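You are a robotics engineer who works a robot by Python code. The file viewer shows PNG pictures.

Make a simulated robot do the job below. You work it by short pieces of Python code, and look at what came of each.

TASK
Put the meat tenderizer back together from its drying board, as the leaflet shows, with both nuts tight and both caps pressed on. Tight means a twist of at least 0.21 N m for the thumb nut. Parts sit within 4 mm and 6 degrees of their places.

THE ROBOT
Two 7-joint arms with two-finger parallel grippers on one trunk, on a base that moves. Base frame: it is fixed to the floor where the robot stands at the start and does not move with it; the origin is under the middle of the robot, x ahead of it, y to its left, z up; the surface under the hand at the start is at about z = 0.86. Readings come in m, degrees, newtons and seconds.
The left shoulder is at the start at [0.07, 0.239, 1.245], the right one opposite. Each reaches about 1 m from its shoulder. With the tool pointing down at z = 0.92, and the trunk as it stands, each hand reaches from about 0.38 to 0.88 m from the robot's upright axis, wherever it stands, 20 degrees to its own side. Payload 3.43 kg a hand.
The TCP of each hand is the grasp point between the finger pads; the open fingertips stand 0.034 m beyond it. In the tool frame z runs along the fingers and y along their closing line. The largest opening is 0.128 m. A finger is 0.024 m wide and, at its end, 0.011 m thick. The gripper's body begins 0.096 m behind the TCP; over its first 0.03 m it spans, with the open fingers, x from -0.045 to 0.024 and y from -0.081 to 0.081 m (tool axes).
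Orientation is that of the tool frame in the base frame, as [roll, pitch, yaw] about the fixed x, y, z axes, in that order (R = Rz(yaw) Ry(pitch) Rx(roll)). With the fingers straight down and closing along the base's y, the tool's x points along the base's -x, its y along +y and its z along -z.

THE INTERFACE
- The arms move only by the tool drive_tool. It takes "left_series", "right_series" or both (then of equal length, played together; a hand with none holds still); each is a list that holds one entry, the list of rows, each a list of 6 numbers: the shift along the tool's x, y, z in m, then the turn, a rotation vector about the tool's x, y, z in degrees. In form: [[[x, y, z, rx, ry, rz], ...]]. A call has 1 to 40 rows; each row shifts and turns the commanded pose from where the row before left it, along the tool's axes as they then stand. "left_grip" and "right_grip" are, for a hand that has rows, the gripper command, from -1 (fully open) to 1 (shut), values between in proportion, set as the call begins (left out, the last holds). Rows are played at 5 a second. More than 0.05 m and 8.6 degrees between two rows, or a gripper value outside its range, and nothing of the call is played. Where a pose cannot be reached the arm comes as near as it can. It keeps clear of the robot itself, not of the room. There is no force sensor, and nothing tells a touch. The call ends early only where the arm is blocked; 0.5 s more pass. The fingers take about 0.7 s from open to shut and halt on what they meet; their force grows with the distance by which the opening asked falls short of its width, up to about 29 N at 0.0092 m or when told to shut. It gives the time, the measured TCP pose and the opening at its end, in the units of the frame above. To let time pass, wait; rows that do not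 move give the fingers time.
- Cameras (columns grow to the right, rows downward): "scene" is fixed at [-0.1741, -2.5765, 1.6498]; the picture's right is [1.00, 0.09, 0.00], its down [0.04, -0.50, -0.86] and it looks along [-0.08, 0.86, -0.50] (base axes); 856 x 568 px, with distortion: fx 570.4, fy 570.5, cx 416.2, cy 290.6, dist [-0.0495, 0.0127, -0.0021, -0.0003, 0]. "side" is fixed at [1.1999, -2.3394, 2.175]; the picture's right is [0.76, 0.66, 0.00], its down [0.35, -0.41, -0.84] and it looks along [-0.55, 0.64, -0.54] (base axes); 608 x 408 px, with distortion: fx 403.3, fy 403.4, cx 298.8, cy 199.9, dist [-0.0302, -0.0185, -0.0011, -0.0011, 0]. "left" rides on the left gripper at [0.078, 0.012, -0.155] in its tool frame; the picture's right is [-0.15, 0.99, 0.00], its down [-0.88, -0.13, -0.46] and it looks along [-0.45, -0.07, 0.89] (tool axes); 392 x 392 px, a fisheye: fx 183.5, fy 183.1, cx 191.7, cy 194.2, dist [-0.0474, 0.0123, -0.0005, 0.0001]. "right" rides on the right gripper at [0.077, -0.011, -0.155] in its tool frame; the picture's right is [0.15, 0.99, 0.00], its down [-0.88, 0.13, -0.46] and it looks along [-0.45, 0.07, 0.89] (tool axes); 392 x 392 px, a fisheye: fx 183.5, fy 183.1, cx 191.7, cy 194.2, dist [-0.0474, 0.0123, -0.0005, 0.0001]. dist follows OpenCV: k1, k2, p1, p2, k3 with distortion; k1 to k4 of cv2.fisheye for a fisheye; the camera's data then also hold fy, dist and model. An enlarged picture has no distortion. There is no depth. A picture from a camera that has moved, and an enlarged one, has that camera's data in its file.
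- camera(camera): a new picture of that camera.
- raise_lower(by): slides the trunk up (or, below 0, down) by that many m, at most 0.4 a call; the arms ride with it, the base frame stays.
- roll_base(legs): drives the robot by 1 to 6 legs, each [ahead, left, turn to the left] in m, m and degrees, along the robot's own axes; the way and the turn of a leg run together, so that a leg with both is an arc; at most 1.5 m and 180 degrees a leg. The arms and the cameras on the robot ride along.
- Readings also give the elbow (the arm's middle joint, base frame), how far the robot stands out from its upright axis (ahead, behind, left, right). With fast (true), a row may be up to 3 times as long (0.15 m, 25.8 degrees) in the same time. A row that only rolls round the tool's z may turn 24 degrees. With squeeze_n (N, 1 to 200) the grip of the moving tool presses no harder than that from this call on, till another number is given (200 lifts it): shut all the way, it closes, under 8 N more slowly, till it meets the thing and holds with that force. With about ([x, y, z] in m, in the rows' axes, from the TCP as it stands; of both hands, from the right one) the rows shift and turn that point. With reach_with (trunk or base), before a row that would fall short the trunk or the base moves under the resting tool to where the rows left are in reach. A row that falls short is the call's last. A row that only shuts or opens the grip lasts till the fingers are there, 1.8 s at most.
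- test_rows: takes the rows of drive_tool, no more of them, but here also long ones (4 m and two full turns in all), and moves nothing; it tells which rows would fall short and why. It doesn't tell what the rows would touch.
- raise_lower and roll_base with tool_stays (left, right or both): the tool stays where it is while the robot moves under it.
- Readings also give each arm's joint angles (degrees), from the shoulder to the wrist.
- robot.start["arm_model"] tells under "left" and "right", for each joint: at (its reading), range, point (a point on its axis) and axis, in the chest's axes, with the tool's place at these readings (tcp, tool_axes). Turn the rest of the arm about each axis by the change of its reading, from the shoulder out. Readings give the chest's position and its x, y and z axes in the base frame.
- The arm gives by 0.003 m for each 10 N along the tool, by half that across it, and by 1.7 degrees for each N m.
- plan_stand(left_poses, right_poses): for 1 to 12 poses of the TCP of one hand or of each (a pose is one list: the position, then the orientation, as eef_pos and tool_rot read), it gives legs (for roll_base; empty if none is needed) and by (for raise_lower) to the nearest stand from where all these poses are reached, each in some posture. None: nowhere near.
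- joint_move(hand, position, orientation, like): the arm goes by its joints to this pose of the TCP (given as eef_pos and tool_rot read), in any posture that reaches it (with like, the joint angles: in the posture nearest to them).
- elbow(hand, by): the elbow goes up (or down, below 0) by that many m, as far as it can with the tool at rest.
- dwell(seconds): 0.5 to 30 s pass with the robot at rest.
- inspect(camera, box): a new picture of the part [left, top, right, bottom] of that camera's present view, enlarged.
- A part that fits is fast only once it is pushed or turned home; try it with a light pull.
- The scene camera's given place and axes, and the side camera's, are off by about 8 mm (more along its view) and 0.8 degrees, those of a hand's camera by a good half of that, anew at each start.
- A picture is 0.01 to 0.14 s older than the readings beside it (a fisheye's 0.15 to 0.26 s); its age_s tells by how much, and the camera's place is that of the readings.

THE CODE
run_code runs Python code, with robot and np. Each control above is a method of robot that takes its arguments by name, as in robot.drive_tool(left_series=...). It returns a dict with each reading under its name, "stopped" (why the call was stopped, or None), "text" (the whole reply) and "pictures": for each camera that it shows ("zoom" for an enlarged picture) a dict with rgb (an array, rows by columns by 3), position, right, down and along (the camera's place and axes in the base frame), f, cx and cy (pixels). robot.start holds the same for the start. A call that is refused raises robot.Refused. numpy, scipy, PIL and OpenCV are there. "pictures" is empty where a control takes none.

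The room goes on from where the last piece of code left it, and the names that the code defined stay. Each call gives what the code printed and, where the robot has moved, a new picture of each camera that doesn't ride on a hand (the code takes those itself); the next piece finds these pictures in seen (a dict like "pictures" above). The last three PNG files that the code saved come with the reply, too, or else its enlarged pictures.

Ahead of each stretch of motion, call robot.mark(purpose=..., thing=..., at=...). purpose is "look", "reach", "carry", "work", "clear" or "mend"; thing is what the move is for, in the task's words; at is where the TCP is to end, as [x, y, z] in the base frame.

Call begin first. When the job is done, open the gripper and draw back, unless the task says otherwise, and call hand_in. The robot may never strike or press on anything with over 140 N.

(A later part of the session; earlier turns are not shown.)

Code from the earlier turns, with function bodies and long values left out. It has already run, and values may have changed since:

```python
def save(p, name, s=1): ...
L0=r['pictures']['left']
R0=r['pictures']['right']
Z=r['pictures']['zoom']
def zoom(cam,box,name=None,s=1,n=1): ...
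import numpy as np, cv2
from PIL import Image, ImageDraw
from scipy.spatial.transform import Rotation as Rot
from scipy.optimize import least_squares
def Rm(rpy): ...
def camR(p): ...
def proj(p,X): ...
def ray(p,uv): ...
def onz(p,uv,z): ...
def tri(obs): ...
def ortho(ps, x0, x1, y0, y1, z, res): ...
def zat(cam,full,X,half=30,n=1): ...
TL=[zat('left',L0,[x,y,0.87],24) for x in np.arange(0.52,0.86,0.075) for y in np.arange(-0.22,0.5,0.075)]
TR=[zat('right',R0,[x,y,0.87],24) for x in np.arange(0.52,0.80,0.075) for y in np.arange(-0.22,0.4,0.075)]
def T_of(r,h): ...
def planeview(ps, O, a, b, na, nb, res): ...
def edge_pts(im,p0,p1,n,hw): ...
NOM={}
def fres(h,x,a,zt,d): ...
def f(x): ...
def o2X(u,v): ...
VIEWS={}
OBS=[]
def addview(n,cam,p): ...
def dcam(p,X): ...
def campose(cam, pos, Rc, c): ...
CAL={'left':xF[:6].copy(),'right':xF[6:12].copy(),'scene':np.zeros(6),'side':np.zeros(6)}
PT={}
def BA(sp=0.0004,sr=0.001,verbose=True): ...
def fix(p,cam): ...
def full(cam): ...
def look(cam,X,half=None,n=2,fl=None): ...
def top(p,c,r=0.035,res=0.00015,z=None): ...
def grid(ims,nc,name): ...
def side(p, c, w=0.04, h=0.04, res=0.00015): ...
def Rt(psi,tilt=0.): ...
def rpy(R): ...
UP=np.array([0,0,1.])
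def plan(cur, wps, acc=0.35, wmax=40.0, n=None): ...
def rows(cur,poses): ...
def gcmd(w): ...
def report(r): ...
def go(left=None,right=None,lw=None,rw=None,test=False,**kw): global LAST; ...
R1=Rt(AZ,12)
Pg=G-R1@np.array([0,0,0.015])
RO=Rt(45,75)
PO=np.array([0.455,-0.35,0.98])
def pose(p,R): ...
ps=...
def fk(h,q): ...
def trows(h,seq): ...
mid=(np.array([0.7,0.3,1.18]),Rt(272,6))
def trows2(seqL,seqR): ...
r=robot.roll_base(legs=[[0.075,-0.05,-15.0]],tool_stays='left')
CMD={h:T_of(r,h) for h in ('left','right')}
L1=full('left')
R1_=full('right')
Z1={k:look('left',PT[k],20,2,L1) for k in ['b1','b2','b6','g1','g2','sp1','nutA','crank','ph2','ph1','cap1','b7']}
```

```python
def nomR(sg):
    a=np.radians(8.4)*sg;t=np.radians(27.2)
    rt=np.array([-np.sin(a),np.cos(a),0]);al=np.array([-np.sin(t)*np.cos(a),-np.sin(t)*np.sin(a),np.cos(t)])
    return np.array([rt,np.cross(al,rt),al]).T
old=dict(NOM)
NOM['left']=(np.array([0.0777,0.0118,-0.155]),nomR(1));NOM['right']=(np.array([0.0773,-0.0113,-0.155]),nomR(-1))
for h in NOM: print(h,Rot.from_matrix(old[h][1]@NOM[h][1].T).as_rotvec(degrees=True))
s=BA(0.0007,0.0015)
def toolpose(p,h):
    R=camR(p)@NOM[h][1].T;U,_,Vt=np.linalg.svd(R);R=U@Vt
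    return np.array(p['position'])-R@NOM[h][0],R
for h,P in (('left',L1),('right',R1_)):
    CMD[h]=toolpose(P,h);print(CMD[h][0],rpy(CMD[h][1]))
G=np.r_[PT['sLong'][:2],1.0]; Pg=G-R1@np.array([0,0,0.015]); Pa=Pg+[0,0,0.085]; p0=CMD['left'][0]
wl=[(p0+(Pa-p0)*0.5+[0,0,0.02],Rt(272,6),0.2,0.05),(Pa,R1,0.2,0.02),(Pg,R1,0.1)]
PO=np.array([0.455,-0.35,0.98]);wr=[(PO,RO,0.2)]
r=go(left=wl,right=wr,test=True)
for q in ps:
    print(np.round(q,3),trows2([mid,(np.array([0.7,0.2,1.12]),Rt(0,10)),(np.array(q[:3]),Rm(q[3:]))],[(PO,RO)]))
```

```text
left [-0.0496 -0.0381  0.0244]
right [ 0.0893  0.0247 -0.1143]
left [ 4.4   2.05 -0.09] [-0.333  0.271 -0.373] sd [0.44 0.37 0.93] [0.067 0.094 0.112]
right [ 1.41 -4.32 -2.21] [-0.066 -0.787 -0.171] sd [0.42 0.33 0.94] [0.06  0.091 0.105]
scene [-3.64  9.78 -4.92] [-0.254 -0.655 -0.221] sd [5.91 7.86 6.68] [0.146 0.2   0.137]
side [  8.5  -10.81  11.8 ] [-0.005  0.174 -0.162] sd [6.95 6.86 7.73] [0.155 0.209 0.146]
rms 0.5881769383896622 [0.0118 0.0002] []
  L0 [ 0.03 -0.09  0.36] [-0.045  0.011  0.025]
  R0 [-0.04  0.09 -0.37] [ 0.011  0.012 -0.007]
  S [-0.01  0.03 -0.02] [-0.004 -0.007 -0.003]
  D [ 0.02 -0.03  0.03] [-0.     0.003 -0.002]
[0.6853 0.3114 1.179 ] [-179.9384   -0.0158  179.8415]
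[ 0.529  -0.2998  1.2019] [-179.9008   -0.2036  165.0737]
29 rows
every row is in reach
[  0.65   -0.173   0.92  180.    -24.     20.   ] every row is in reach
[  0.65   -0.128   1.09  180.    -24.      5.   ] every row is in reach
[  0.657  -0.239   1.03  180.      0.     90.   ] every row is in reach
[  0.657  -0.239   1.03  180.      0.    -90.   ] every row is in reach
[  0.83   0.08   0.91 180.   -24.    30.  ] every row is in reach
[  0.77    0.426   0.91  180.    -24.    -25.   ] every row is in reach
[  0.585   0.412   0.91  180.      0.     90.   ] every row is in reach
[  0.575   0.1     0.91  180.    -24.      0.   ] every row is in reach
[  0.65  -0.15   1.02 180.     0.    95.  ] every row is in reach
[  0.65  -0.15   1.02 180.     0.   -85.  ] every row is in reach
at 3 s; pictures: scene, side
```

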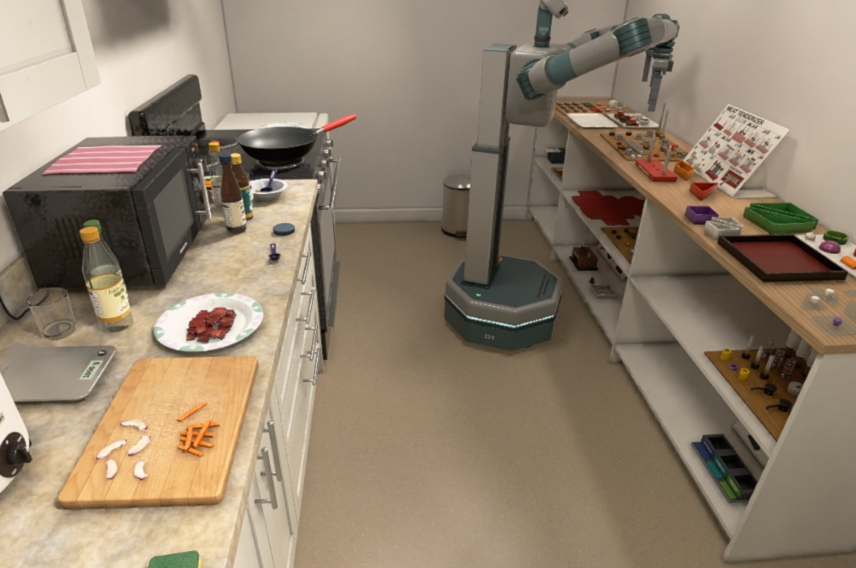

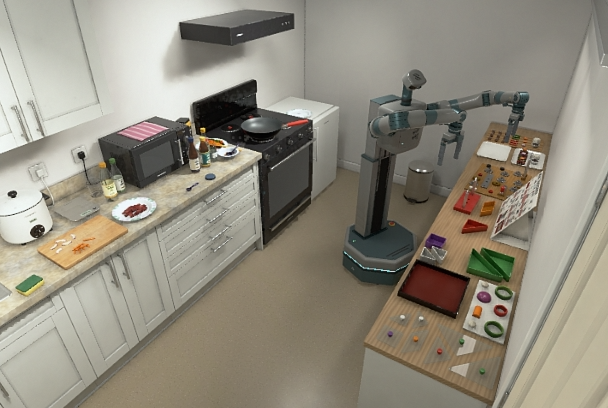

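```python
lib3=r'''
from scipy.ndimage import gaussian_filter, map_coordinates
def circ(r,n=48,a0=0,a1=360,c=(0,0)):
    a=np.radians(np.linspace(a0,a1,n,endpoint=False));N=np.c_[np.cos(a),np.sin(a)];return N*r+np.array(c),N
def hexo(af,n=7):
    P=[];N=[]
    for k in range(6):
        a=np.radians(60*k);nn=np.array([np.cos(a),np.sin(a)]);t=np.array([-nn[1],nn[0]])
        for u in np.linspace(-0.22,0.22,n): P.append(nn*af/2+t*u*af);N.append(nn)
    return np.array(P),np.array(N)
def cat(*s): return np.vstack([a[0] for a in s]),np.vstack([a[1] for a in s])
def rot2(a):
    a=np.radians(a);return np.array([[np.cos(a),-np.sin(a)],[np.sin(a),np.cos(a)]])
def fitshape(p,c,shape,angs=(0,),search=0.004,res=0.0001,freescale=True,r=None,win=0.0006):
    # outline in the level plane z=c[2]; angle = azimuth of the shape's x axis
    c=np.array(c,float);P,N=shape;r=r or np.abs(P).max()+search+0.002
    im=ortho(p if isinstance(p,list) else [p],c[0]-r,c[0]+r,c[1]-r,c[1]+r,c[2],res)
    f=np.sqrt(im.astype(float)+8)
    gx=-gaussian_filter(f,(1.5,1.5,0),order=(1,0,0));gy=-gaussian_filter(f,(1.5,1.5,0),order=(0,1,0))
    def px(Q): return np.stack([(r-Q[...,0])/res,(r-Q[...,1])/res])
    def g(Q,Nn,o=1):
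        co=px(Q);t=0
        for k in range(3): t=t+(map_coordinates(gx[...,k],co,order=o)*Nn[...,0]+map_coordinates(gy[...,k],co,order=o)*Nn[...,1])**2
        return np.sqrt(t)
    d=np.arange(-search,search+1e-9,0.0002);D=np.stack(np.meshgrid(d,d,indexing='ij'),-1).reshape(-1,2);best=(-1,)
    for a in angs:
        M=rot2(a);sc=np.sqrt(g(D[:,None]+(P@M.T)[None],(N@M.T)[None],0)).mean(1);k=sc.argmax()
        if sc[k]>best[0]: best=(sc[k],D[k],a)
    x=np.r_[best[1],best[2],0.];fa=len(angs)>1
    for it in range(3):
        M=rot2(x[2]);Nn=N@M.T;Q=x[:2]+P@M.T*(1+x[3]);s=np.arange(-win,win+1e-9,0.00002)
        v=g(Q[:,None]+s[None,:,None]*Nn[:,None],Nn[:,None]);k=v.argmax(1);E=Q+s[k][:,None]*Nn;w=np.sqrt(v.max(1));w=np.minimum(w/np.median(w),1)*((k>0)&(k<len(s)-1))
        def rs(y):
            M=rot2(y[2]);return np.r_[w*((E-y[:2]-P@M.T*(1+y[3]))*(N@M.T)).sum(1)/0.00006,0 if fa else (y[2]-angs[0])*1e3,y[3]*(3 if freescale else 1e5)]
        so=least_squares(rs,x,loss='cauchy',x_scale=[1e-4,1e-4,1,0.01]);x=so.x
    vis=np.ascontiguousarray(im.copy());M=rot2(x[2])
    for q in px(x[:2]+P@M.T*(1+x[3])).T: cv2.circle(vis,(int(round(q[1])),int(round(q[0]))),1,(0,255,0),-1)
    return dict(c=c+np.r_[x[:2],0],ang=x[2],scale=1+x[3],inl=float(np.mean((np.abs(so.fun[:-2])<2)&(w>0))),vis=vis)
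'''
open('/workdir/lib3.py','w').write(lib3); exec(lib3)
HEX=hexo(0.0126); A60=np.arange(0,60,3.)
SH={k:(HEX,A60) for k in ['b1','b2','b3','b4','b5','b6','b7','b8','g1','g2','sp1','sp2','crank']}
SH.update({k:(circ(0.0076),(0,)) for k in ['ph2','ph3']}); SH.update({k:(circ(0.005),(0,)) for k in ['ph1','ph4']})
SH.update({k:(circ(0.0048),(0,)) for k in ['nutA','nutB']}); SH.update({k:(circ(0.0062),(0,)) for k in ['hL','hR']})
RAW={}
def measure(view,cam,keys,tiles=None,fl=None,show='a.png',search=0.003,add=True):
    out={};vis=[]
    if tiles is None: fl=fl or full(cam)
    for k in keys:
        if tiles is None: raw=[zat(cam,fix(fl,cam),PT[k],20,2)]
        else: raw=tiles
        RAW[view,k]=raw
        ps_=[fix(t,cam) for t in raw]
        f=fitshape(ps_,PT[k],SH[k][0],SH[k][1],search=search,r=0.013); out[k]=f; vis.append(f['vis'])
        print(k,((f['c']-PT[k])[:2]*1e3).round(2),'ang %.1f sc %.3f inl %.2f'%(f['ang'],f['scale'],f['inl']))
        if add and f['inl']>0.55:
            addview(view,cam,raw[0]); OBS[:]=[o for o in OBS if not(o[0]==view and o[1]==k)]
            OBS.append((view,k,dcam(ps_[0],f['c']),0.0003))
    if show: grid(vis,7,show)
    return out
M0=measure('L0','left',['b1','b2','b3','b4','b5','b6','b7','g1','g2','sp1','sp2','crank','ph1','ph2','ph3','ph4','nutA','nutB'],tiles=TL)
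MR0=measure('R0','right',['b1','b2','b3','b4','b5','b8','g1','sp1','sp2','ph1','ph2','hL','hR'],tiles=TR,show='b.png')
MR1=measure('R1','right',['hL','hR','b4','g1','sp1','b1'],fl=R1_,show='c.png')
```

```text
b1 [0.03 0.2 ] ang 20.7 sc 0.988 inl 1.00
b2 [0.05 0.09] ang 10.7 sc 0.990 inl 1.00
b3 [0.06 0.09] ang 42.0 sc 0.991 inl 1.00
b4 [-0.2   0.58] ang -1.6 sc 0.994 inl 0.90
b5 [-0.5   0.37] ang 44.8 sc 0.988 inl 1.00
b6 [0.09 0.6 ] ang 46.3 sc 0.983 inl 1.00
b7 [-0.52  0.33] ang 51.4 sc 0.988 inl 0.93
g1 [-0.01  0.46] ang 29.8 sc 0.993 inl 1.00
g2 [-0.15  0.82] ang 42.0 sc 0.982 inl 1.00
sp1 [0.16 0.46] ang 52.7 sc 0.998 inl 0.98
sp2 [-0.24  0.81] ang 25.4 sc 0.979 inl 1.00
crank [-0.29  0.44] ang 35.1 sc 0.992 inl 0.98
ph1 [-0.11  0.45] ang 0.0 sc 0.978 inl 1.00
ph2 [-0.12  0.53] ang -0.0 sc 0.992 inl 1.00
ph3 [-0.09  0.42] ang 0.0 sc 0.991 inl 0.96
ph4 [-0.33  0.42] ang 0.0 sc 0.958 inl 0.92
nutA [-0.01  0.18] ang 0.0 sc 1.016 inl 0.85
nutB [0.04 0.55] ang 0.0 sc 1.002 inl 0.94
b1 [0.36 0.75] ang 20.9 sc 0.952 inl 0.62
b2 [0.47 0.52] ang 8.2 sc 0.935 inl 0.64
b3 [0.64 0.72] ang 40.3 sc 0.952 inl 0.52
b4 [0.13 0.32] ang 58.2 sc 0.982 inl 1.00
b5 [0.55 0.03] ang 45.0 sc 0.963 inl 0.64
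b8 [0.16 0.23] ang 29.4 sc 0.974 inl 0.71
g1 [0.11 0.16] ang 30.0 sc 0.956 inl 0.98
sp1 [0.38 0.54] ang 53.0 sc 0.946 inl 0.90
sp2 [ 0.4  -0.07] ang 25.8 sc 0.969 inl 1.00
ph1 [-0.03 -0.25] ang 0.0 sc 0.888 inl 0.58
ph2 [-0.01 -0.13] ang -0.0 sc 0.946 inl 0.85
hL [ 0.49 -0.23] ang -0.0 sc 0.975 inl 0.94
hR [ 0.43 -0.49] ang 0.0 sc 0.972 inl 0.88
hL [0.26 1.64] ang -0.0 sc 0.978 inl 0.77
hR [0.21 1.47] ang 0.0 sc 0.979 inl 0.83
b4 [-0.07  2.58] ang 58.4 sc 0.981 inl 0.74
g1 [0.02 2.46] ang 30.7 sc 0.972 inl 0.62
sp1 [0.24 2.97] ang 52.4 sc 0.910 inl 0.67
b1 [0.02 3.32] ang 21.5 sc 0.928 inl 0.38
at 3 s; pictures: a.png, b.png, c.png
```

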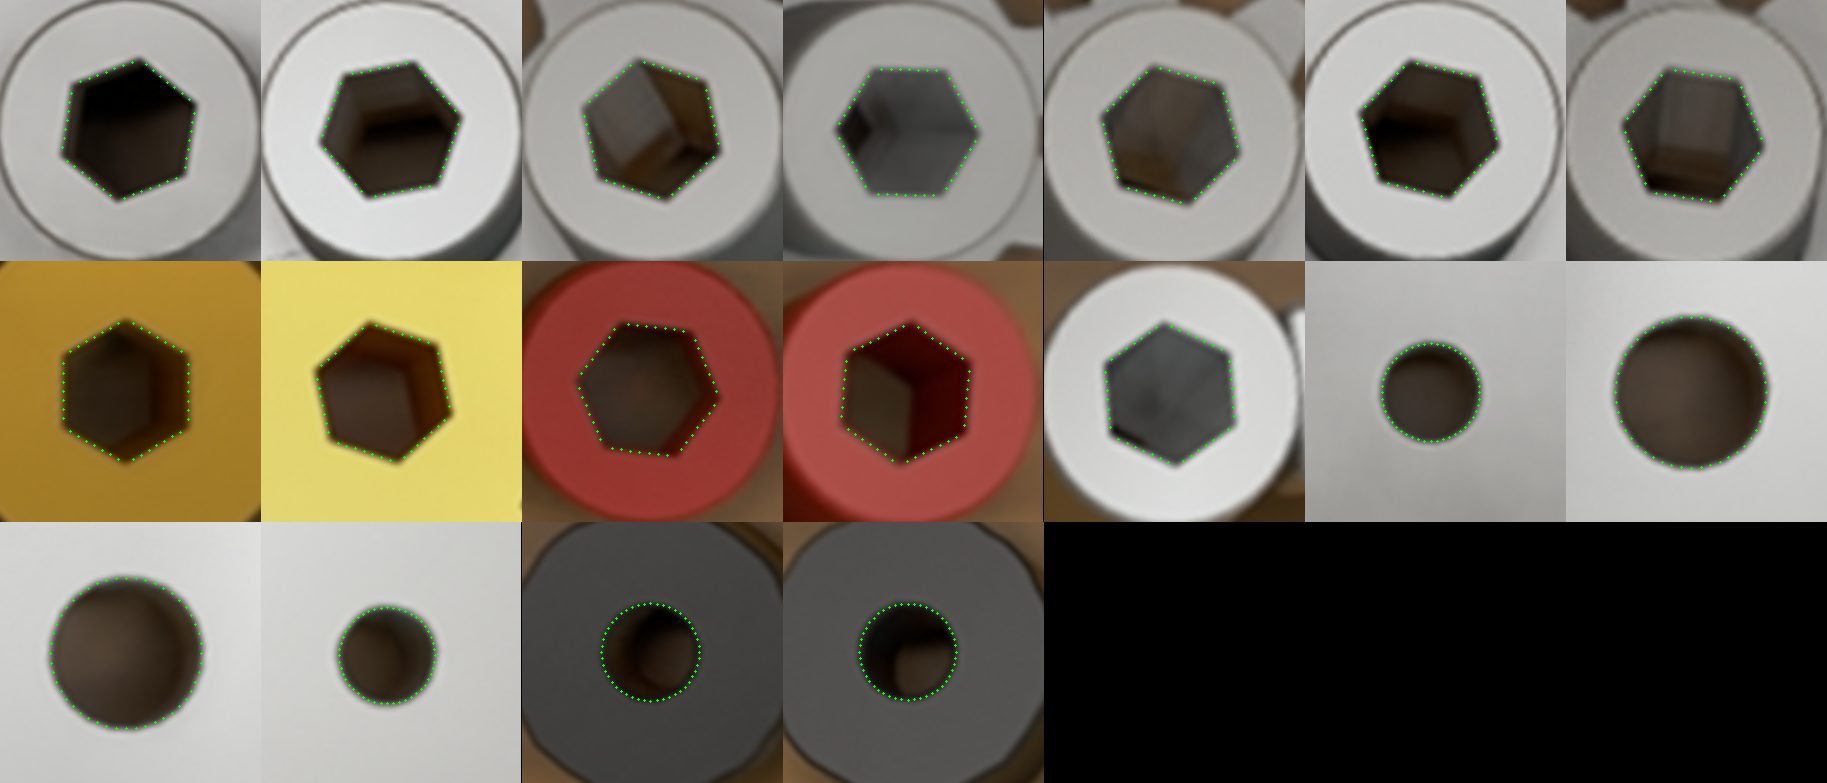

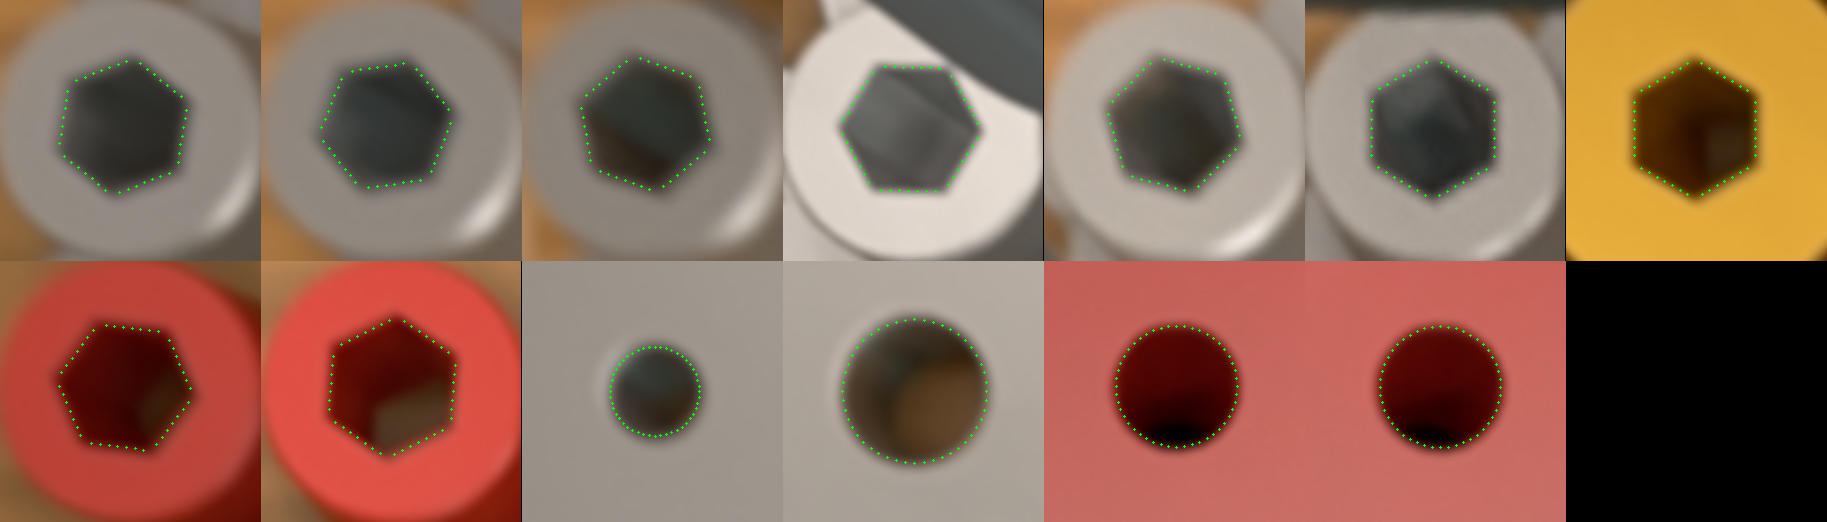

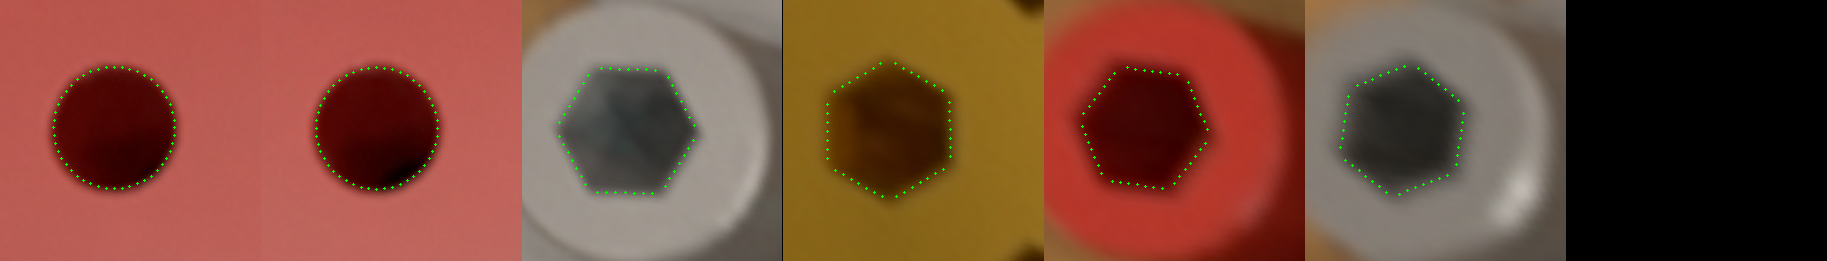

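```python
lib3=lib3.replace("f=np.sqrt(im.astype(float)+8)","f=(im.astype(float)/255)**1.0*16"); open('/workdir/lib3.py','w').write(lib3); exec(lib3)
ML1=measure('L1','left',['b1','b2','b4','b5','b6','b7','g1','g2','sp1','sp2','crank','ph1','ph2','ph3','ph4','nutA','nutB'],fl=L1,show=None)
robot.mark(purpose='reach',thing='long shaft',at=[float(v) for v in Pg])
r=go(left=wl,right=wr,lw=0.036)
L2=full('left');R2=full('right');save(L2,'a.png',2);save(R2,'b.png',2)
for h,P in (('left',L2),('right',R2)):
    p,R=toolpose(P,h);print(h,((p-CMD[h][0])*1e3).round(1),Rot.from_matrix(R@CMD[h][1].T).as_rotvec(degrees=True))
```

```text
b1 [0.49 0.15] ang 20.9 sc 1.009 inl 1.00
b2 [0.88 0.13] ang 10.8 sc 1.008 inl 1.00
b4 [ 0.29 -0.49] ang 58.2 sc 1.012 inl 1.00
b5 [ 0.74 -0.13] ang 44.5 sc 1.007 inl 0.98
b6 [0.93 0.27] ang 46.6 sc 1.008 inl 1.00
b7 [0.56 0.16] ang 51.3 sc 1.010 inl 1.00
g1 [ 0.35 -0.25] ang 30.0 sc 1.010 inl 1.00
g2 [0.68 0.21] ang 42.1 sc 1.005 inl 1.00
sp1 [0.57 0.01] ang 52.7 sc 1.013 inl 1.00
sp2 [ 0.7  -0.37] ang 25.6 sc 1.004 inl 1.00
crank [ 0.73 -0.21] ang 35.1 sc 1.009 inl 1.00
ph1 [0.44 0.13] ang -0.0 sc 1.003 inl 1.00
ph2 [ 0.32 -0.08] ang 0.0 sc 1.010 inl 1.00
ph3 [ 0.44 -0.3 ] ang 0.0 sc 1.008 inl 0.98
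ph4 [ 0.39 -0.54] ang -0.0 sc 0.991 inl 0.90
nutA [0.33 0.36] ang 0.0 sc 1.026 inl 0.96
nutB [0.94 0.91] ang -0.0 sc 1.025 inl 0.92
29 rows
left [0.8171 0.4322 1.0169] err mm [-1.9 -1.4  2.2] deg [-0.19 -0.02 -0.04] w 0.0362 [97.6, 75.0, -100.5, 79.7, -92.5, 76.1, 25.0]
right [ 0.4552 -0.3511  0.979 ] err mm [ 0.2 -1.1 -1. ] deg [-0.04 -0.32 -0.27] w 0.1281 [32.5, 75.8, -68.6, 134.6, -42.5, -1.1, -81.9]
t 10.3 stopped None chest [0.0705, -0.0582, 1.2519]
left [-1.9  1.   1.8] [-0.0998 -0.0404 -0.0106]
right [-0.7  0.2  1.4] [-0.0075 -0.3851 -0.2191]
at 10 s; pictures: scene, side, a.png, b.png
```

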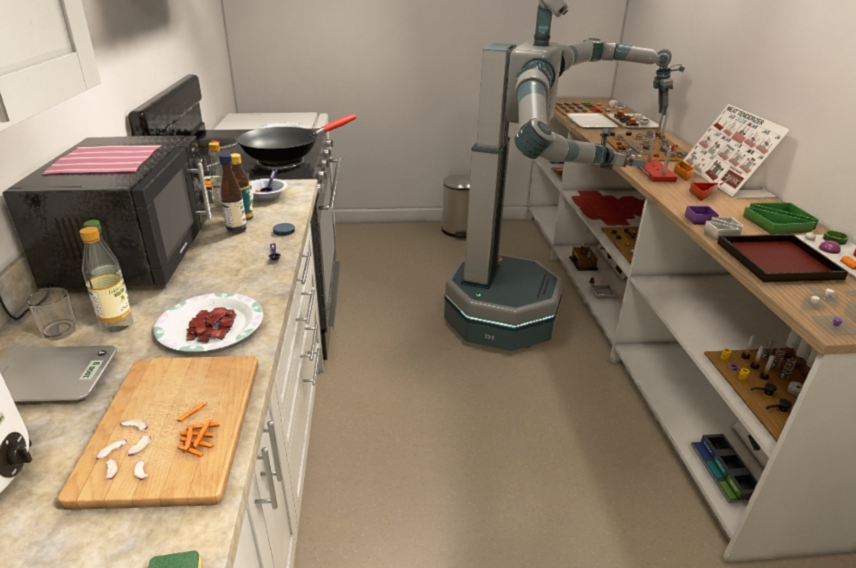

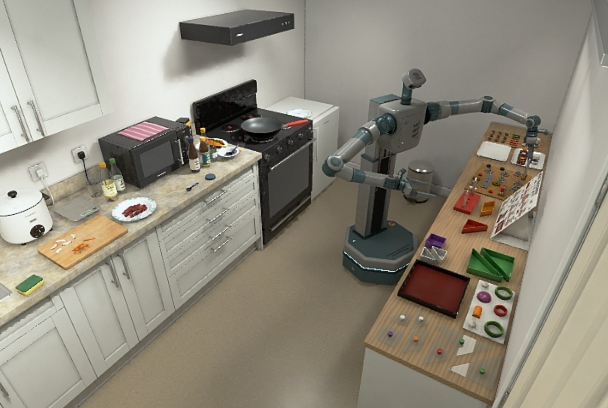

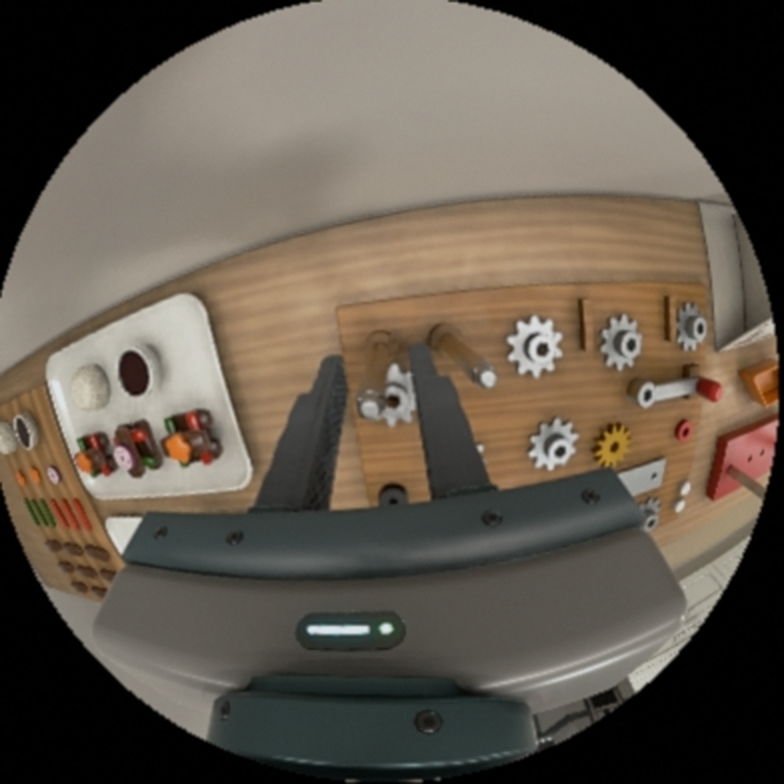

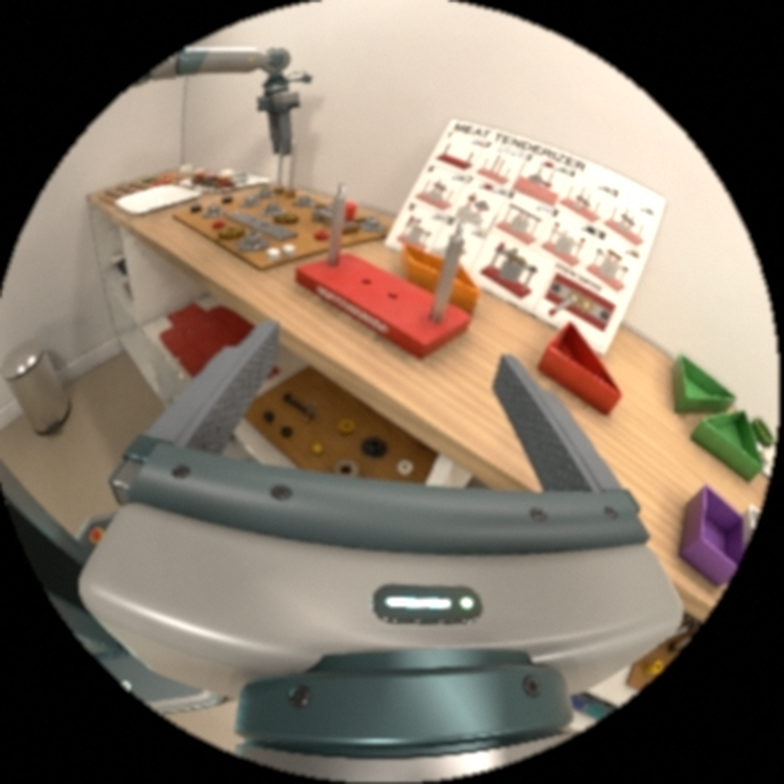

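```python
ML2=measure('L2','left',['b3','b5','b6','b7','b8','g2','sp2','crank'],fl=L2,show='a.png',search=0.005)
MR2=measure('R2','right',['hL','hR'],fl=R2,show=None,search=0.005)
pl=look('left',PT['sLong'],16,3,L2);ps2=look('left',PT['sShort'],16,3,L2)
grid([top(pl,PT['sLong']-[0,0,0.0085],0.016,0.00005),top(ps2,PT['sShort']-[0,0,0.0085],0.016,0.00005),top(pl,PT['sLong'],0.016,0.00005)],3,'b.png')
ts=[robot.inspect(camera='right',box=[x,y,x+56,y+56])['pictures']['zoom'] for x in (190,235,280) for y in (50,95,135)]
# leaflet plane from its corners
def fray(P,uv):
    k=P['dist'];x=(uv[0]-P['cx'])/P['f'];y=(uv[1]-P['cy'])/P['fy'];td=np.hypot(x,y);th=td
    for i in range(20): th=td/(1+k[0]*th**2+k[1]*th**4+k[2]*th**6+k[3]*th**8)
    return camR(P)@np.array([np.sin(th)*x/td,np.sin(th)*y/td,np.cos(th)])
Zf=fix(Z,'scene');R2f=fix(R2,'right');LC=[]
for a,b in (((578,44),(453,120)),((1144,271),(665,197)),((605,884),(605,352))):
    d1=ray(Zf,np.array(a)/1.6);d2=fray(R2f,np.array(b)/2.);A=np.zeros((3,3));bb=np.zeros(3)
    for d,o in ((d1,Zf['position']),(d2,R2f['position'])): M=np.eye(3)-np.outer(d,d);A+=M;bb+=M@o
    LC.append(np.linalg.solve(A,bb))
print(LC)
a=LC[1]-LC[0];b=LC[2]-LC[1];la,lb=np.linalg.norm(a),np.linalg.norm(b)
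Image.fromarray(planeview([fix(t,'right') for t in ts],LC[0],a/la,b/lb,int(la/0.00022),int(lb/0.00022),0.00022)).save('c.png')
```

```text
b3 [-3.11  1.78] ang 41.9 sc 1.017 inl 0.81
b5 [-2.04  1.69] ang 44.8 sc 1.009 inl 1.00
b6 [-2.71  1.73] ang 46.3 sc 1.013 inl 1.00
b7 [-2.63  1.9 ] ang 51.4 sc 1.012 inl 1.00
b8 [-2.63  1.55] ang 29.9 sc 1.000 inl 1.00
g2 [-2.17  1.99] ang 41.8 sc 1.008 inl 1.00
sp2 [-2.09  1.39] ang 26.1 sc 0.994 inl 1.00
crank [-2.61  1.2 ] ang 35.0 sc 1.011 inl 1.00
hL [4.68 4.46] ang -0.0 sc 1.004 inl 0.23
hR [5.25 5.69] ang -0.0 sc 0.995 inl 0.21
[array([0.9578, 0.0286, 1.1242]), array([ 1.0256, -0.3815,  1.1268]), array([ 0.8811, -0.4053,  0.8645])]
at 10 s; pictures: a.png, b.png, c.png
```

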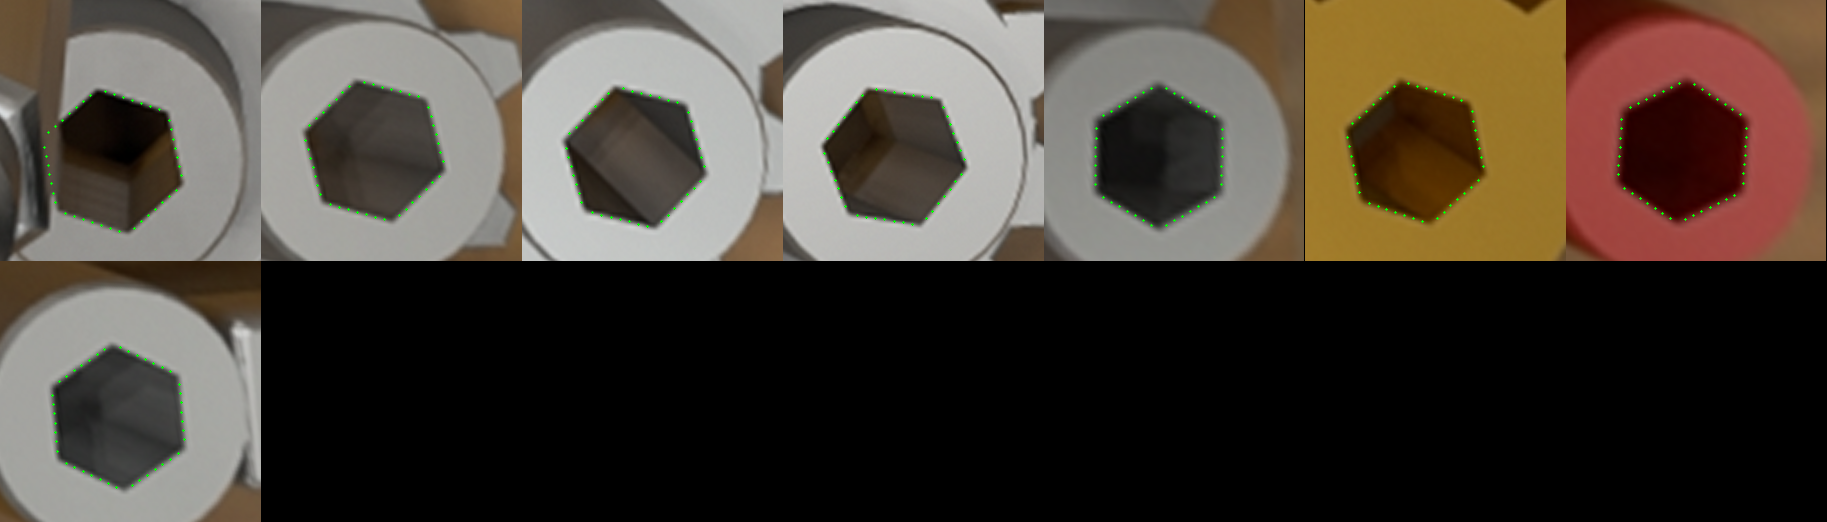

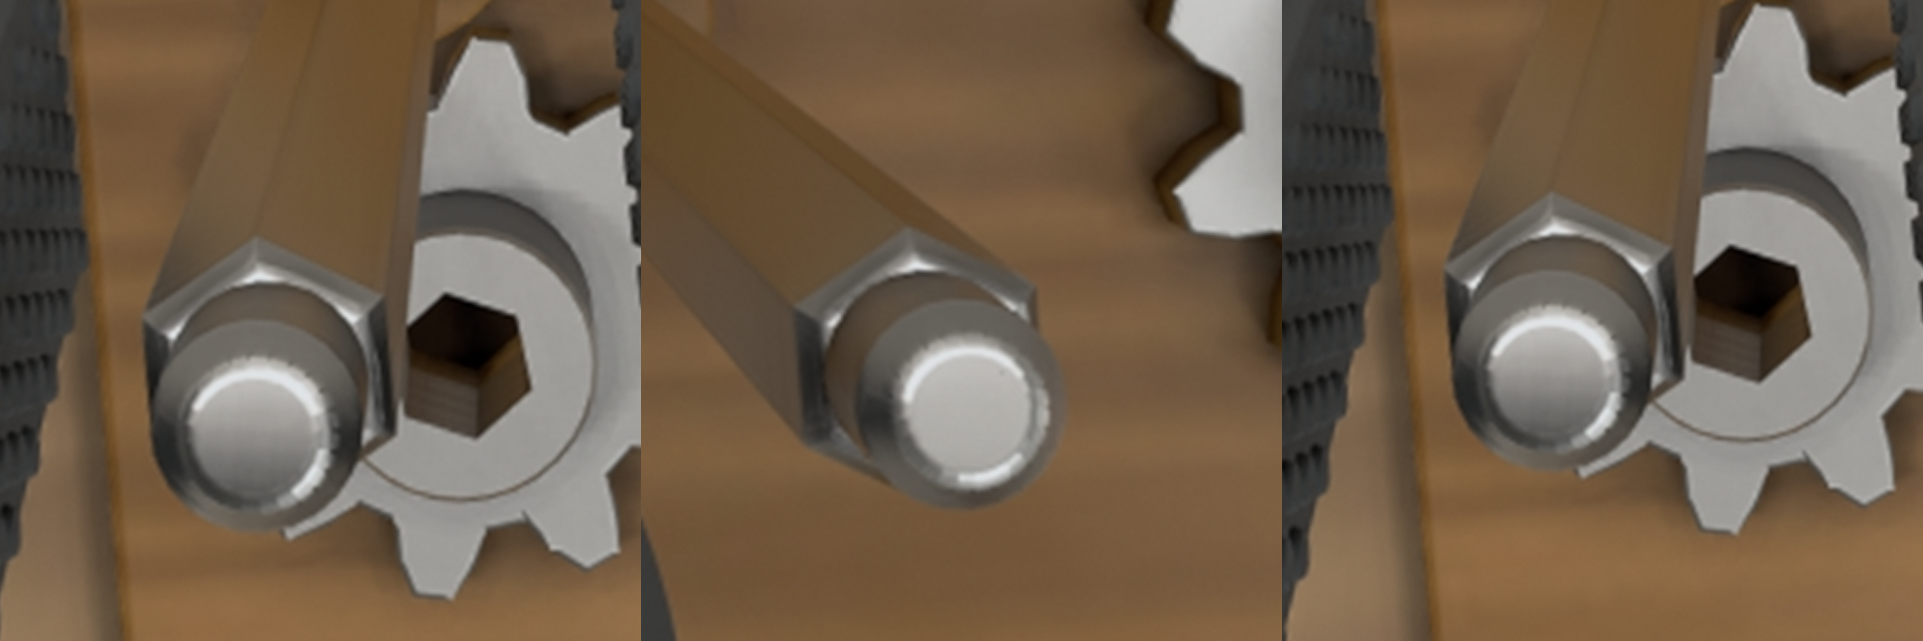

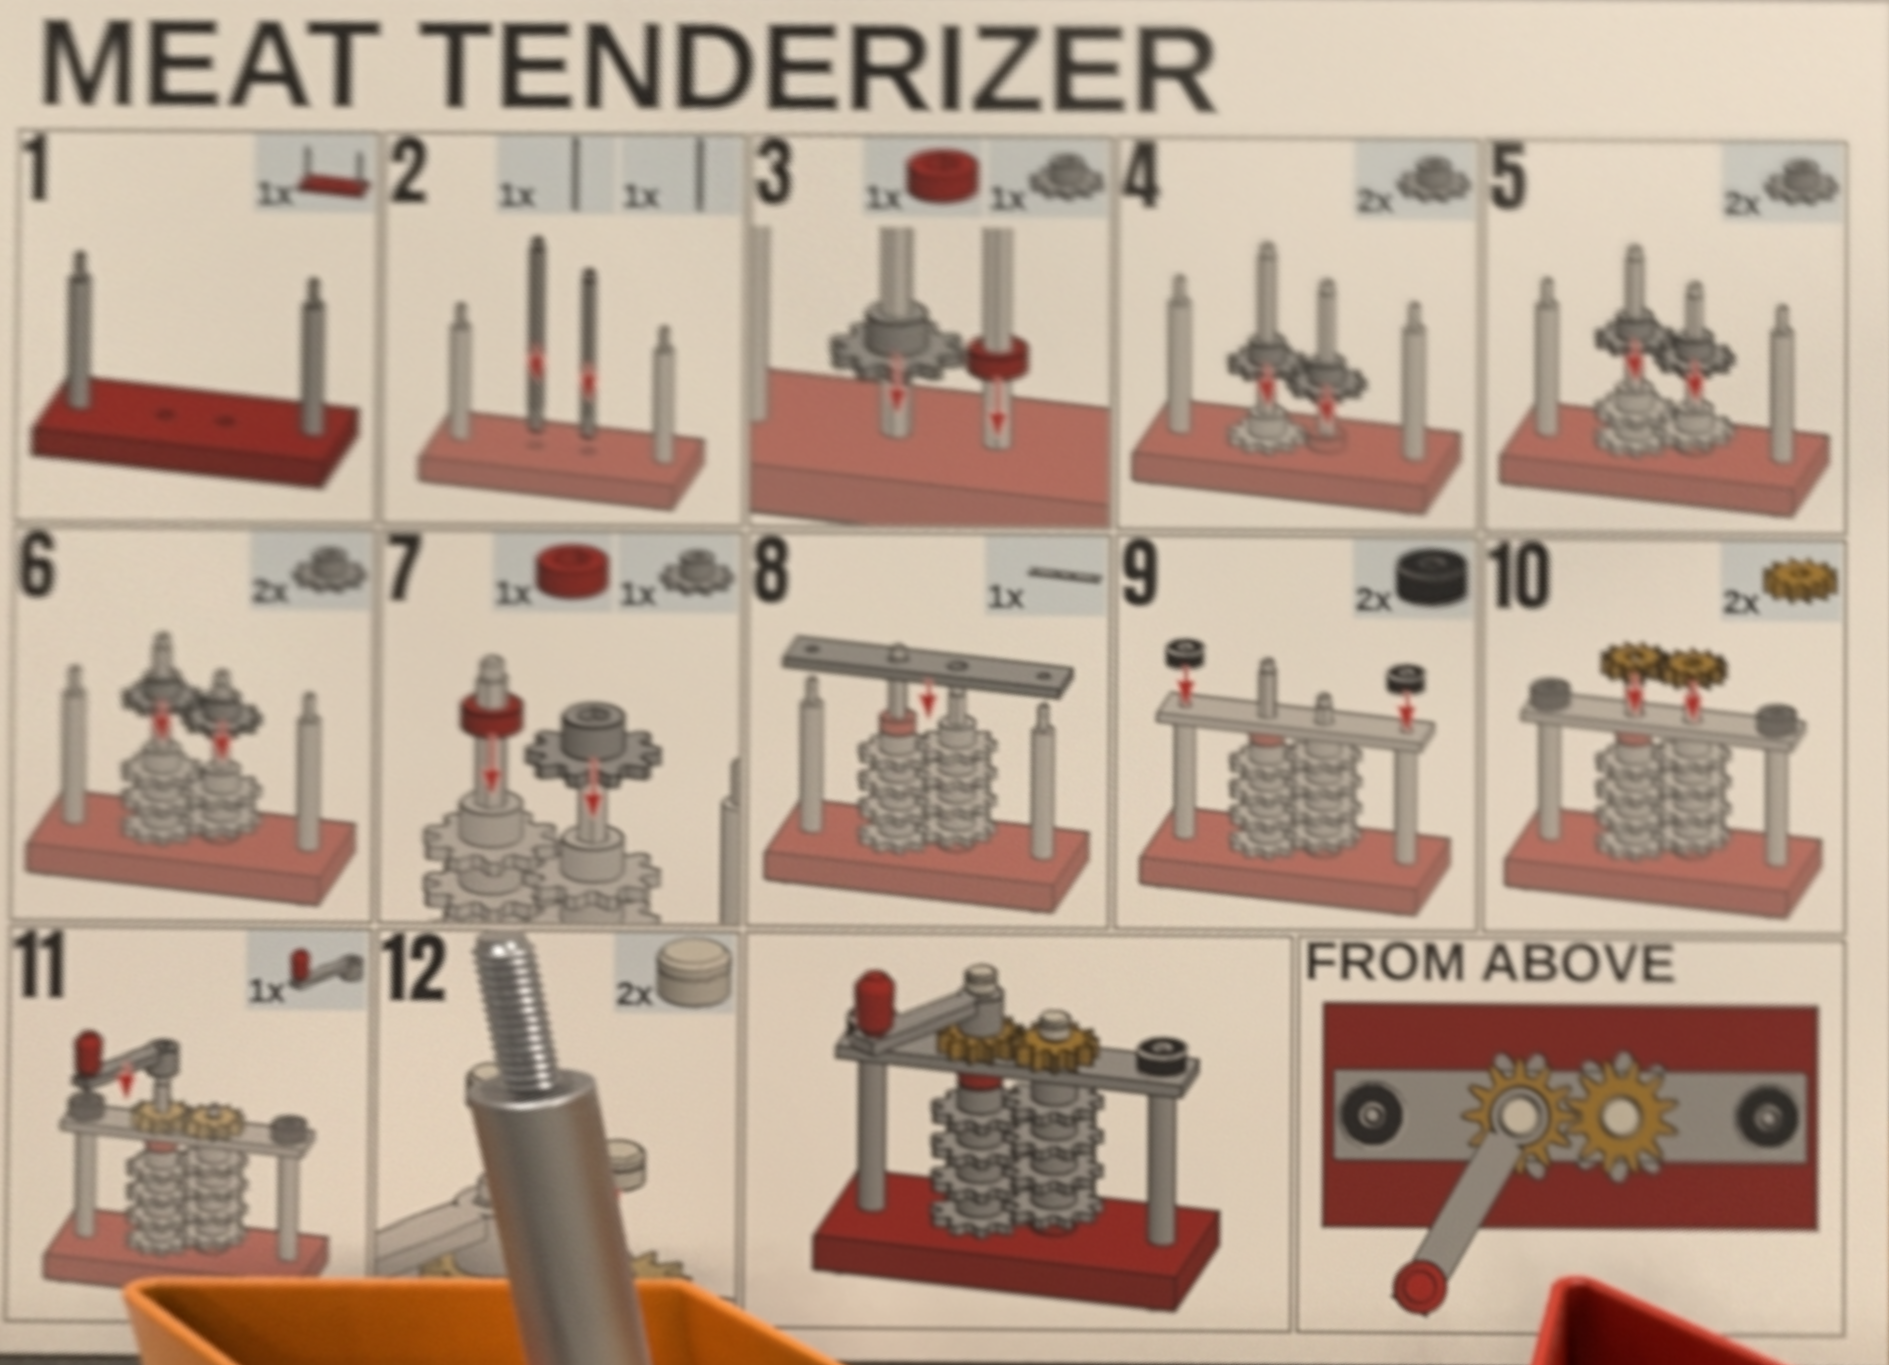

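```python
MR2=measure('R2','right',['hL','hR'],fl=R2,show='a.png',search=0.010)
pr=[look('right',PT[k],20,3,R2) for k in ('hL','postL','postR','cNR','cNL','cFR')]
grid([side(pr[1],PT['postL'],0.02,0.03,0.0001),side(pr[2],PT['postR'],0.02,0.03,0.0001),side(pr[3],PT['cNR'],0.02,0.03,0.0001),side(pr[4],PT['cNL'],0.02,0.03,0.0001),side(pr[5],PT['cFR'],0.02,0.03,0.0001)],5,'b.png')
```

```text
hL [4.93 8.7 ] ang 0.0 sc 0.999 inl 0.48
hR [4.92 7.78] ang 0.0 sc 0.990 inl 0.67
at 10 s; pictures: a.png, b.png
```

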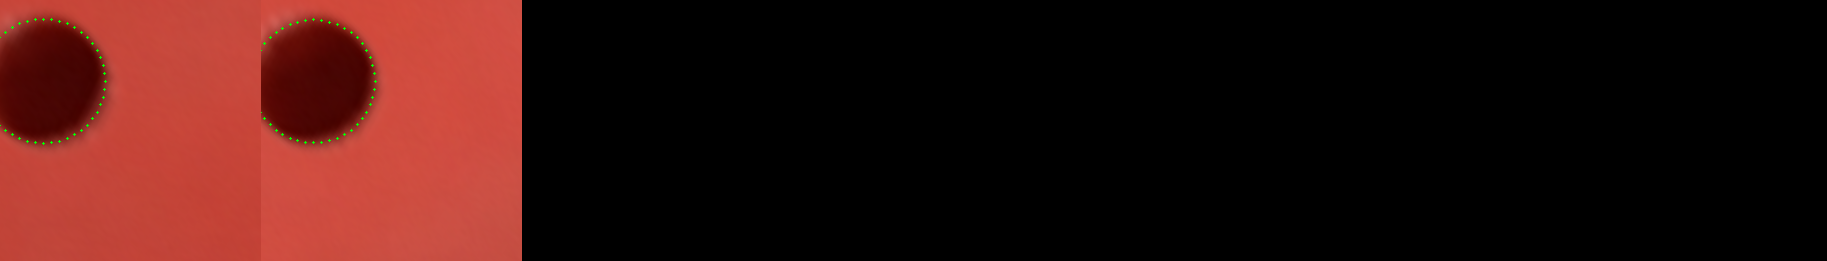

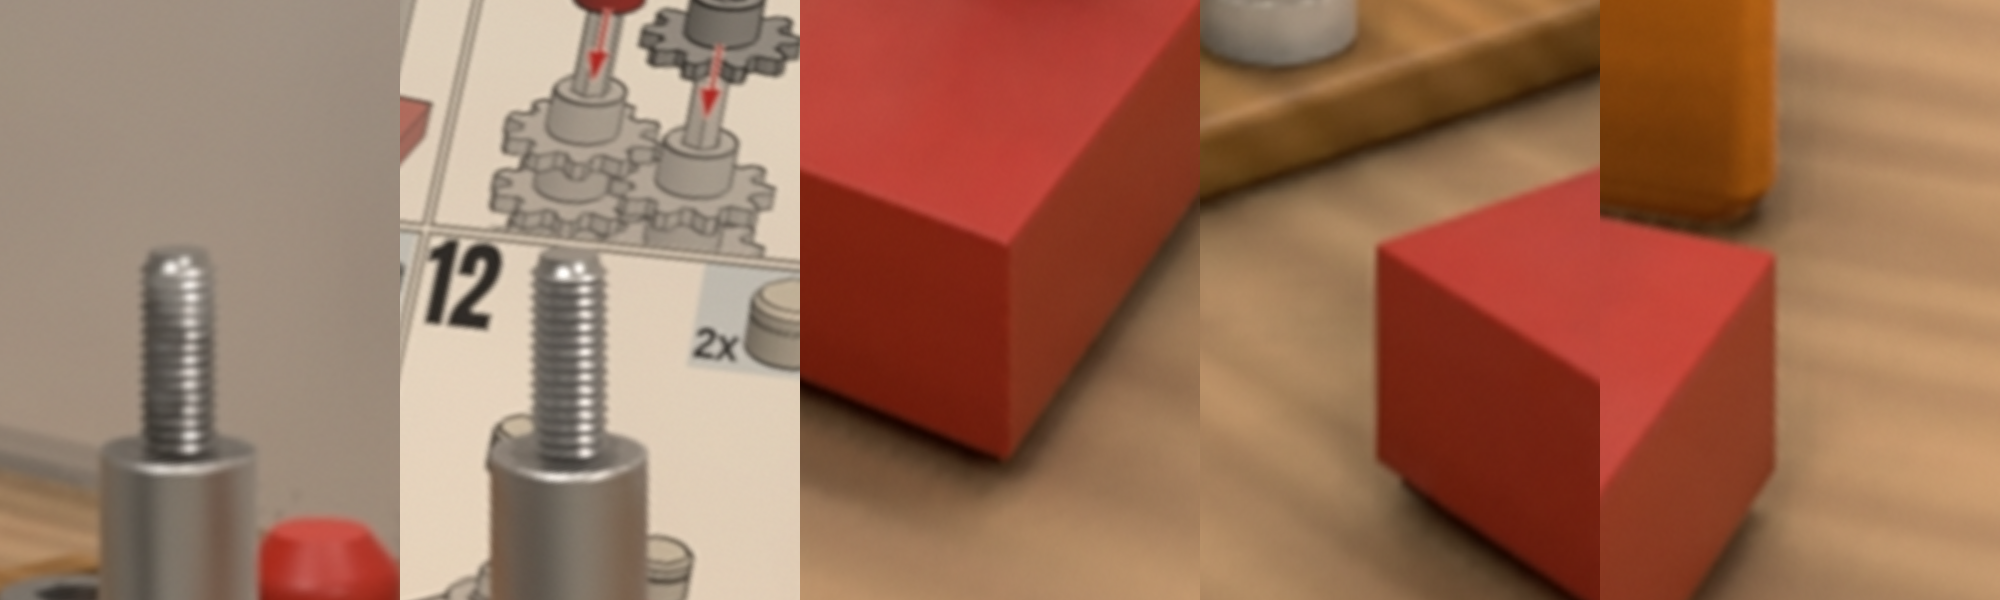

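```python
def side2X(p,c,uv,w,h,res):
    c=np.array(c,float);d=c-p['position'];d[2]=0;d/=np.linalg.norm(d);a=np.array([d[1],-d[0],0])
    return c+a*(uv[0]*res-w)+UP*(h-uv[1]*res)
addview('R2','right',R2)
OBS[:]=[o for o in OBS if o[0]!='R2']
for p,c,k,uv in ((pr[1],'postL','postL',(176,251)),(pr[1],'postL','shL',(178,455)),(pr[2],'postR','postR',(168,255)),(pr[2],'postR','shR',(168,456)),(pr[3],'cNR','cNR',(207,246)),(pr[4],'cNL','cNL',(178,246)),(pr[5],'cFR','cFR',(176,257))):
    OBS.append(('R2',k,dcam(p,side2X(p,PT[c],uv,0.02,0.03,0.0001)),0.0005))
for k in ('hL','hR'): OBS.append(('R2',k,dcam(pr[0],MR2[k]['c']),0.0005))
OBS.append(('L2','sLong',dcam(pl,PT['sLong']+[(320-376)*5e-5,(320-(1553-1282))*5e-5,0]),0.001))
OBS.append(('L2','sShort',dcam(ps2,PT['sShort']+[(320-414)*5e-5,(320-(970-641))*5e-5,-0.0085]),0.001))
s=BA(0.001,0.002)
for k in sorted(PT): print(k,PT[k])
```

```text
left [ 4.68  2.12 -0.82] [-0.338  0.276 -0.36 ] sd [0.44 0.3  0.94] [0.055 0.074 0.09 ]
right [ 1.67 -4.47 -2.89] [-0.092 -0.782 -0.186] sd [0.42 0.27 0.96] [0.054 0.08  0.087]
scene [-1.04 16.49 -4.09] [-0.237 -0.62  -0.192] sd [4.77 5.97 4.96] [0.143 0.17  0.14 ]
side [ 8.32 -6.9  12.11] [ 0.     0.228 -0.151] sd [5.86 5.1  6.53] [0.15  0.185 0.148]
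rms 0.6059660153489987 [0.0118 0.0005] []
  L0 [-0.44  0.29  1.63] [-0.082  0.052  0.036]
  R0 [ 0.14  0.88 -0.04] [0.085 0.05  0.006]
  S [-0.01  0.07 -0.03] [-0.006 -0.013 -0.005]
  D [ 0.05 -0.04  0.06] [ 0.     0.006 -0.004]
  R1 [ 0.    0.17 -0.25] [-0.002  0.007 -0.014]
  L1 [-1.24  0.19  0.01] [-0.041 -0.017  0.034]
  L2 [ 0.65 -1.92  0.31] [-0.059  0.014 -0.045]
  R2 [ 0.51 -0.48 -2.11] [-0.014  0.02  -0.048]
b1 [0.6071 0.3461 0.8915]
b2 [0.7087 0.3681 0.8914]
b3 [0.7766 0.4264 0.8915]
b4 [0.5938 0.1016 0.8917]
b5 [0.8202 0.1924 0.8916]
b6 [0.717  0.2667 0.8916]
b7 [0.8166 0.2941 0.8914]
b8 [0.84   0.0802 0.8917]
bNL [0.5299 0.4434 0.8684]
bNR [0.5661 0.017  0.8679]
cFL [ 0.6885 -0.0372  0.8855]
cFR [ 0.7077 -0.255   0.8854]
cNL [ 0.59   -0.0456  0.8855]
cNR [ 0.608  -0.2639  0.8861]
cap1 [0.5983 0.0354 0.8803]
cap2 [0.626  0.0362 0.8803]
crank [0.7687 0.1639 0.8936]
g1 [0.5838 0.1753 0.8817]
g2 [0.7089 0.1912 0.8815]
hL [ 0.6467 -0.1278  0.8859]
hR [ 0.6506 -0.1726  0.8858]
knob [0.7752 0.0763 0.9309]
nutA [0.5833 0.4127 0.8833]
nutB [0.6715 0.4305 0.8831]
ph1 [0.6389 0.2854 0.8775]
ph2 [0.6461 0.2202 0.8775]
ph3 [0.6511 0.1757 0.878 ]
ph4 [0.6585 0.1107 0.8778]
plFL [0.6559 0.3037 0.8782]
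plFR [0.6797 0.0957 0.8768]
plNL [0.6175 0.2999 0.8771]
plNR [0.6408 0.0911 0.8762]
postL [ 0.6409 -0.0626  1.0071]
postR [ 0.6562 -0.2374  1.0071]
sLong [0.8206 0.4342 1.0454]
sShort [0.825  0.379  1.0213]
shL [ 0.641  -0.0627  0.9868]
shR [ 0.6561 -0.2375  0.987 ]
skShort [0.8255 0.3784 0.8906]
sp1 [0.5832 0.2468 0.8804]
sp2 [0.713  0.0698 0.8805]
at 10 s; pictures: none, as the robot has not moved
```

```python
def viewdv(s,name):
    i=list(VIEWS).index(name); return s.x[26+6*i:32+6*i].copy()
def applydv(q,cam,dv):
    q=dict(q);Rc=camR(q);pos=np.array(q['position']);dR=Rot.from_rotvec(dv[3:]).as_matrix()
    tcp=truetool(q,cam)[0];q['position']=tcp+dR@(pos-tcp)+dv[:3];q['right'],q['down'],q['along']=(dR@Rc).T;return q
def mount(h): return NOM[h][0]+CAL[h][:3],Rot.from_rotvec(CAL[h][3:]).as_matrix()@NOM[h][1]
def truetool(q,h):
    t,Rc=mount(h);R=camR(q)@Rc.T;U,_,Vt=np.linalg.svd(R);R=U@Vt
    return np.array(q['position'])-R@t,R
def attool(p,h,T):
    t,Rc=mount(h);q=dict(p);q['position']=T[0]+T[1]@t;q['right'],q['down'],q['along']=(T[1]@Rc).T;return q
TRUE={'left':truetool(applydv(fix(L2,'left'),'left',viewdv(s,'L2')),'left'),'right':truetool(applydv(fix(R2,'right'),'right',viewdv(s,'R2')),'right')}
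for h in TRUE: print(h,(TRUE[h][0]-CMD[h][0])*1e3,Rot.from_matrix(TRUE[h][1]@CMD[h][1].T).as_rotvec(degrees=True)); CMD[h]=TRUE[h]
# hand pictures are posed by my own estimate of the tool pose
def hlook(h,X,half=18,n=2,T=None):
    T=T or CMD[h]; fl=attool(L0 if h=='left' else R0,h,T)
    return attool(zat(h,fl,X,half,n),h,T)
pl=hlook('left',PT['sLong'])
f=fitshape(pl,PT['sLong']-[0,0,0.0095],hexo(0.012),A60,res=0.00005,search=0.002,win=0.0003);print(f['c'],f['ang'],f['scale'],f['inl'])
f2=fitshape(pl,PT['sLong']-[0,0,0.002],circ(0.005),res=0.00005,search=0.002,win=0.0003);print(f2['c'],f2['scale'],f2['inl'])
grid([f['vis'],f2['vis']],2,'a.png')
G=np.r_[PT['sLong'][:2],1.0]; print('off',(G-CMD['left'][0])@CMD['left'][1])
```

```text
left [-1.2936 -0.9509  2.1277] [-0.1586 -0.0266 -0.0555]
right [-0.1922 -0.2484 -0.7326] [-0.0214 -0.3653 -0.2674]
[0.8186 0.4343 1.0359] 35.37313676359072 1.0160272939510864 0.6190476190476191
[0.822  0.434  1.0434] 1.0125510781149507 0.625
off [-0.0005 -0.0014  0.0171]
at 10 s; pictures: a.png
```

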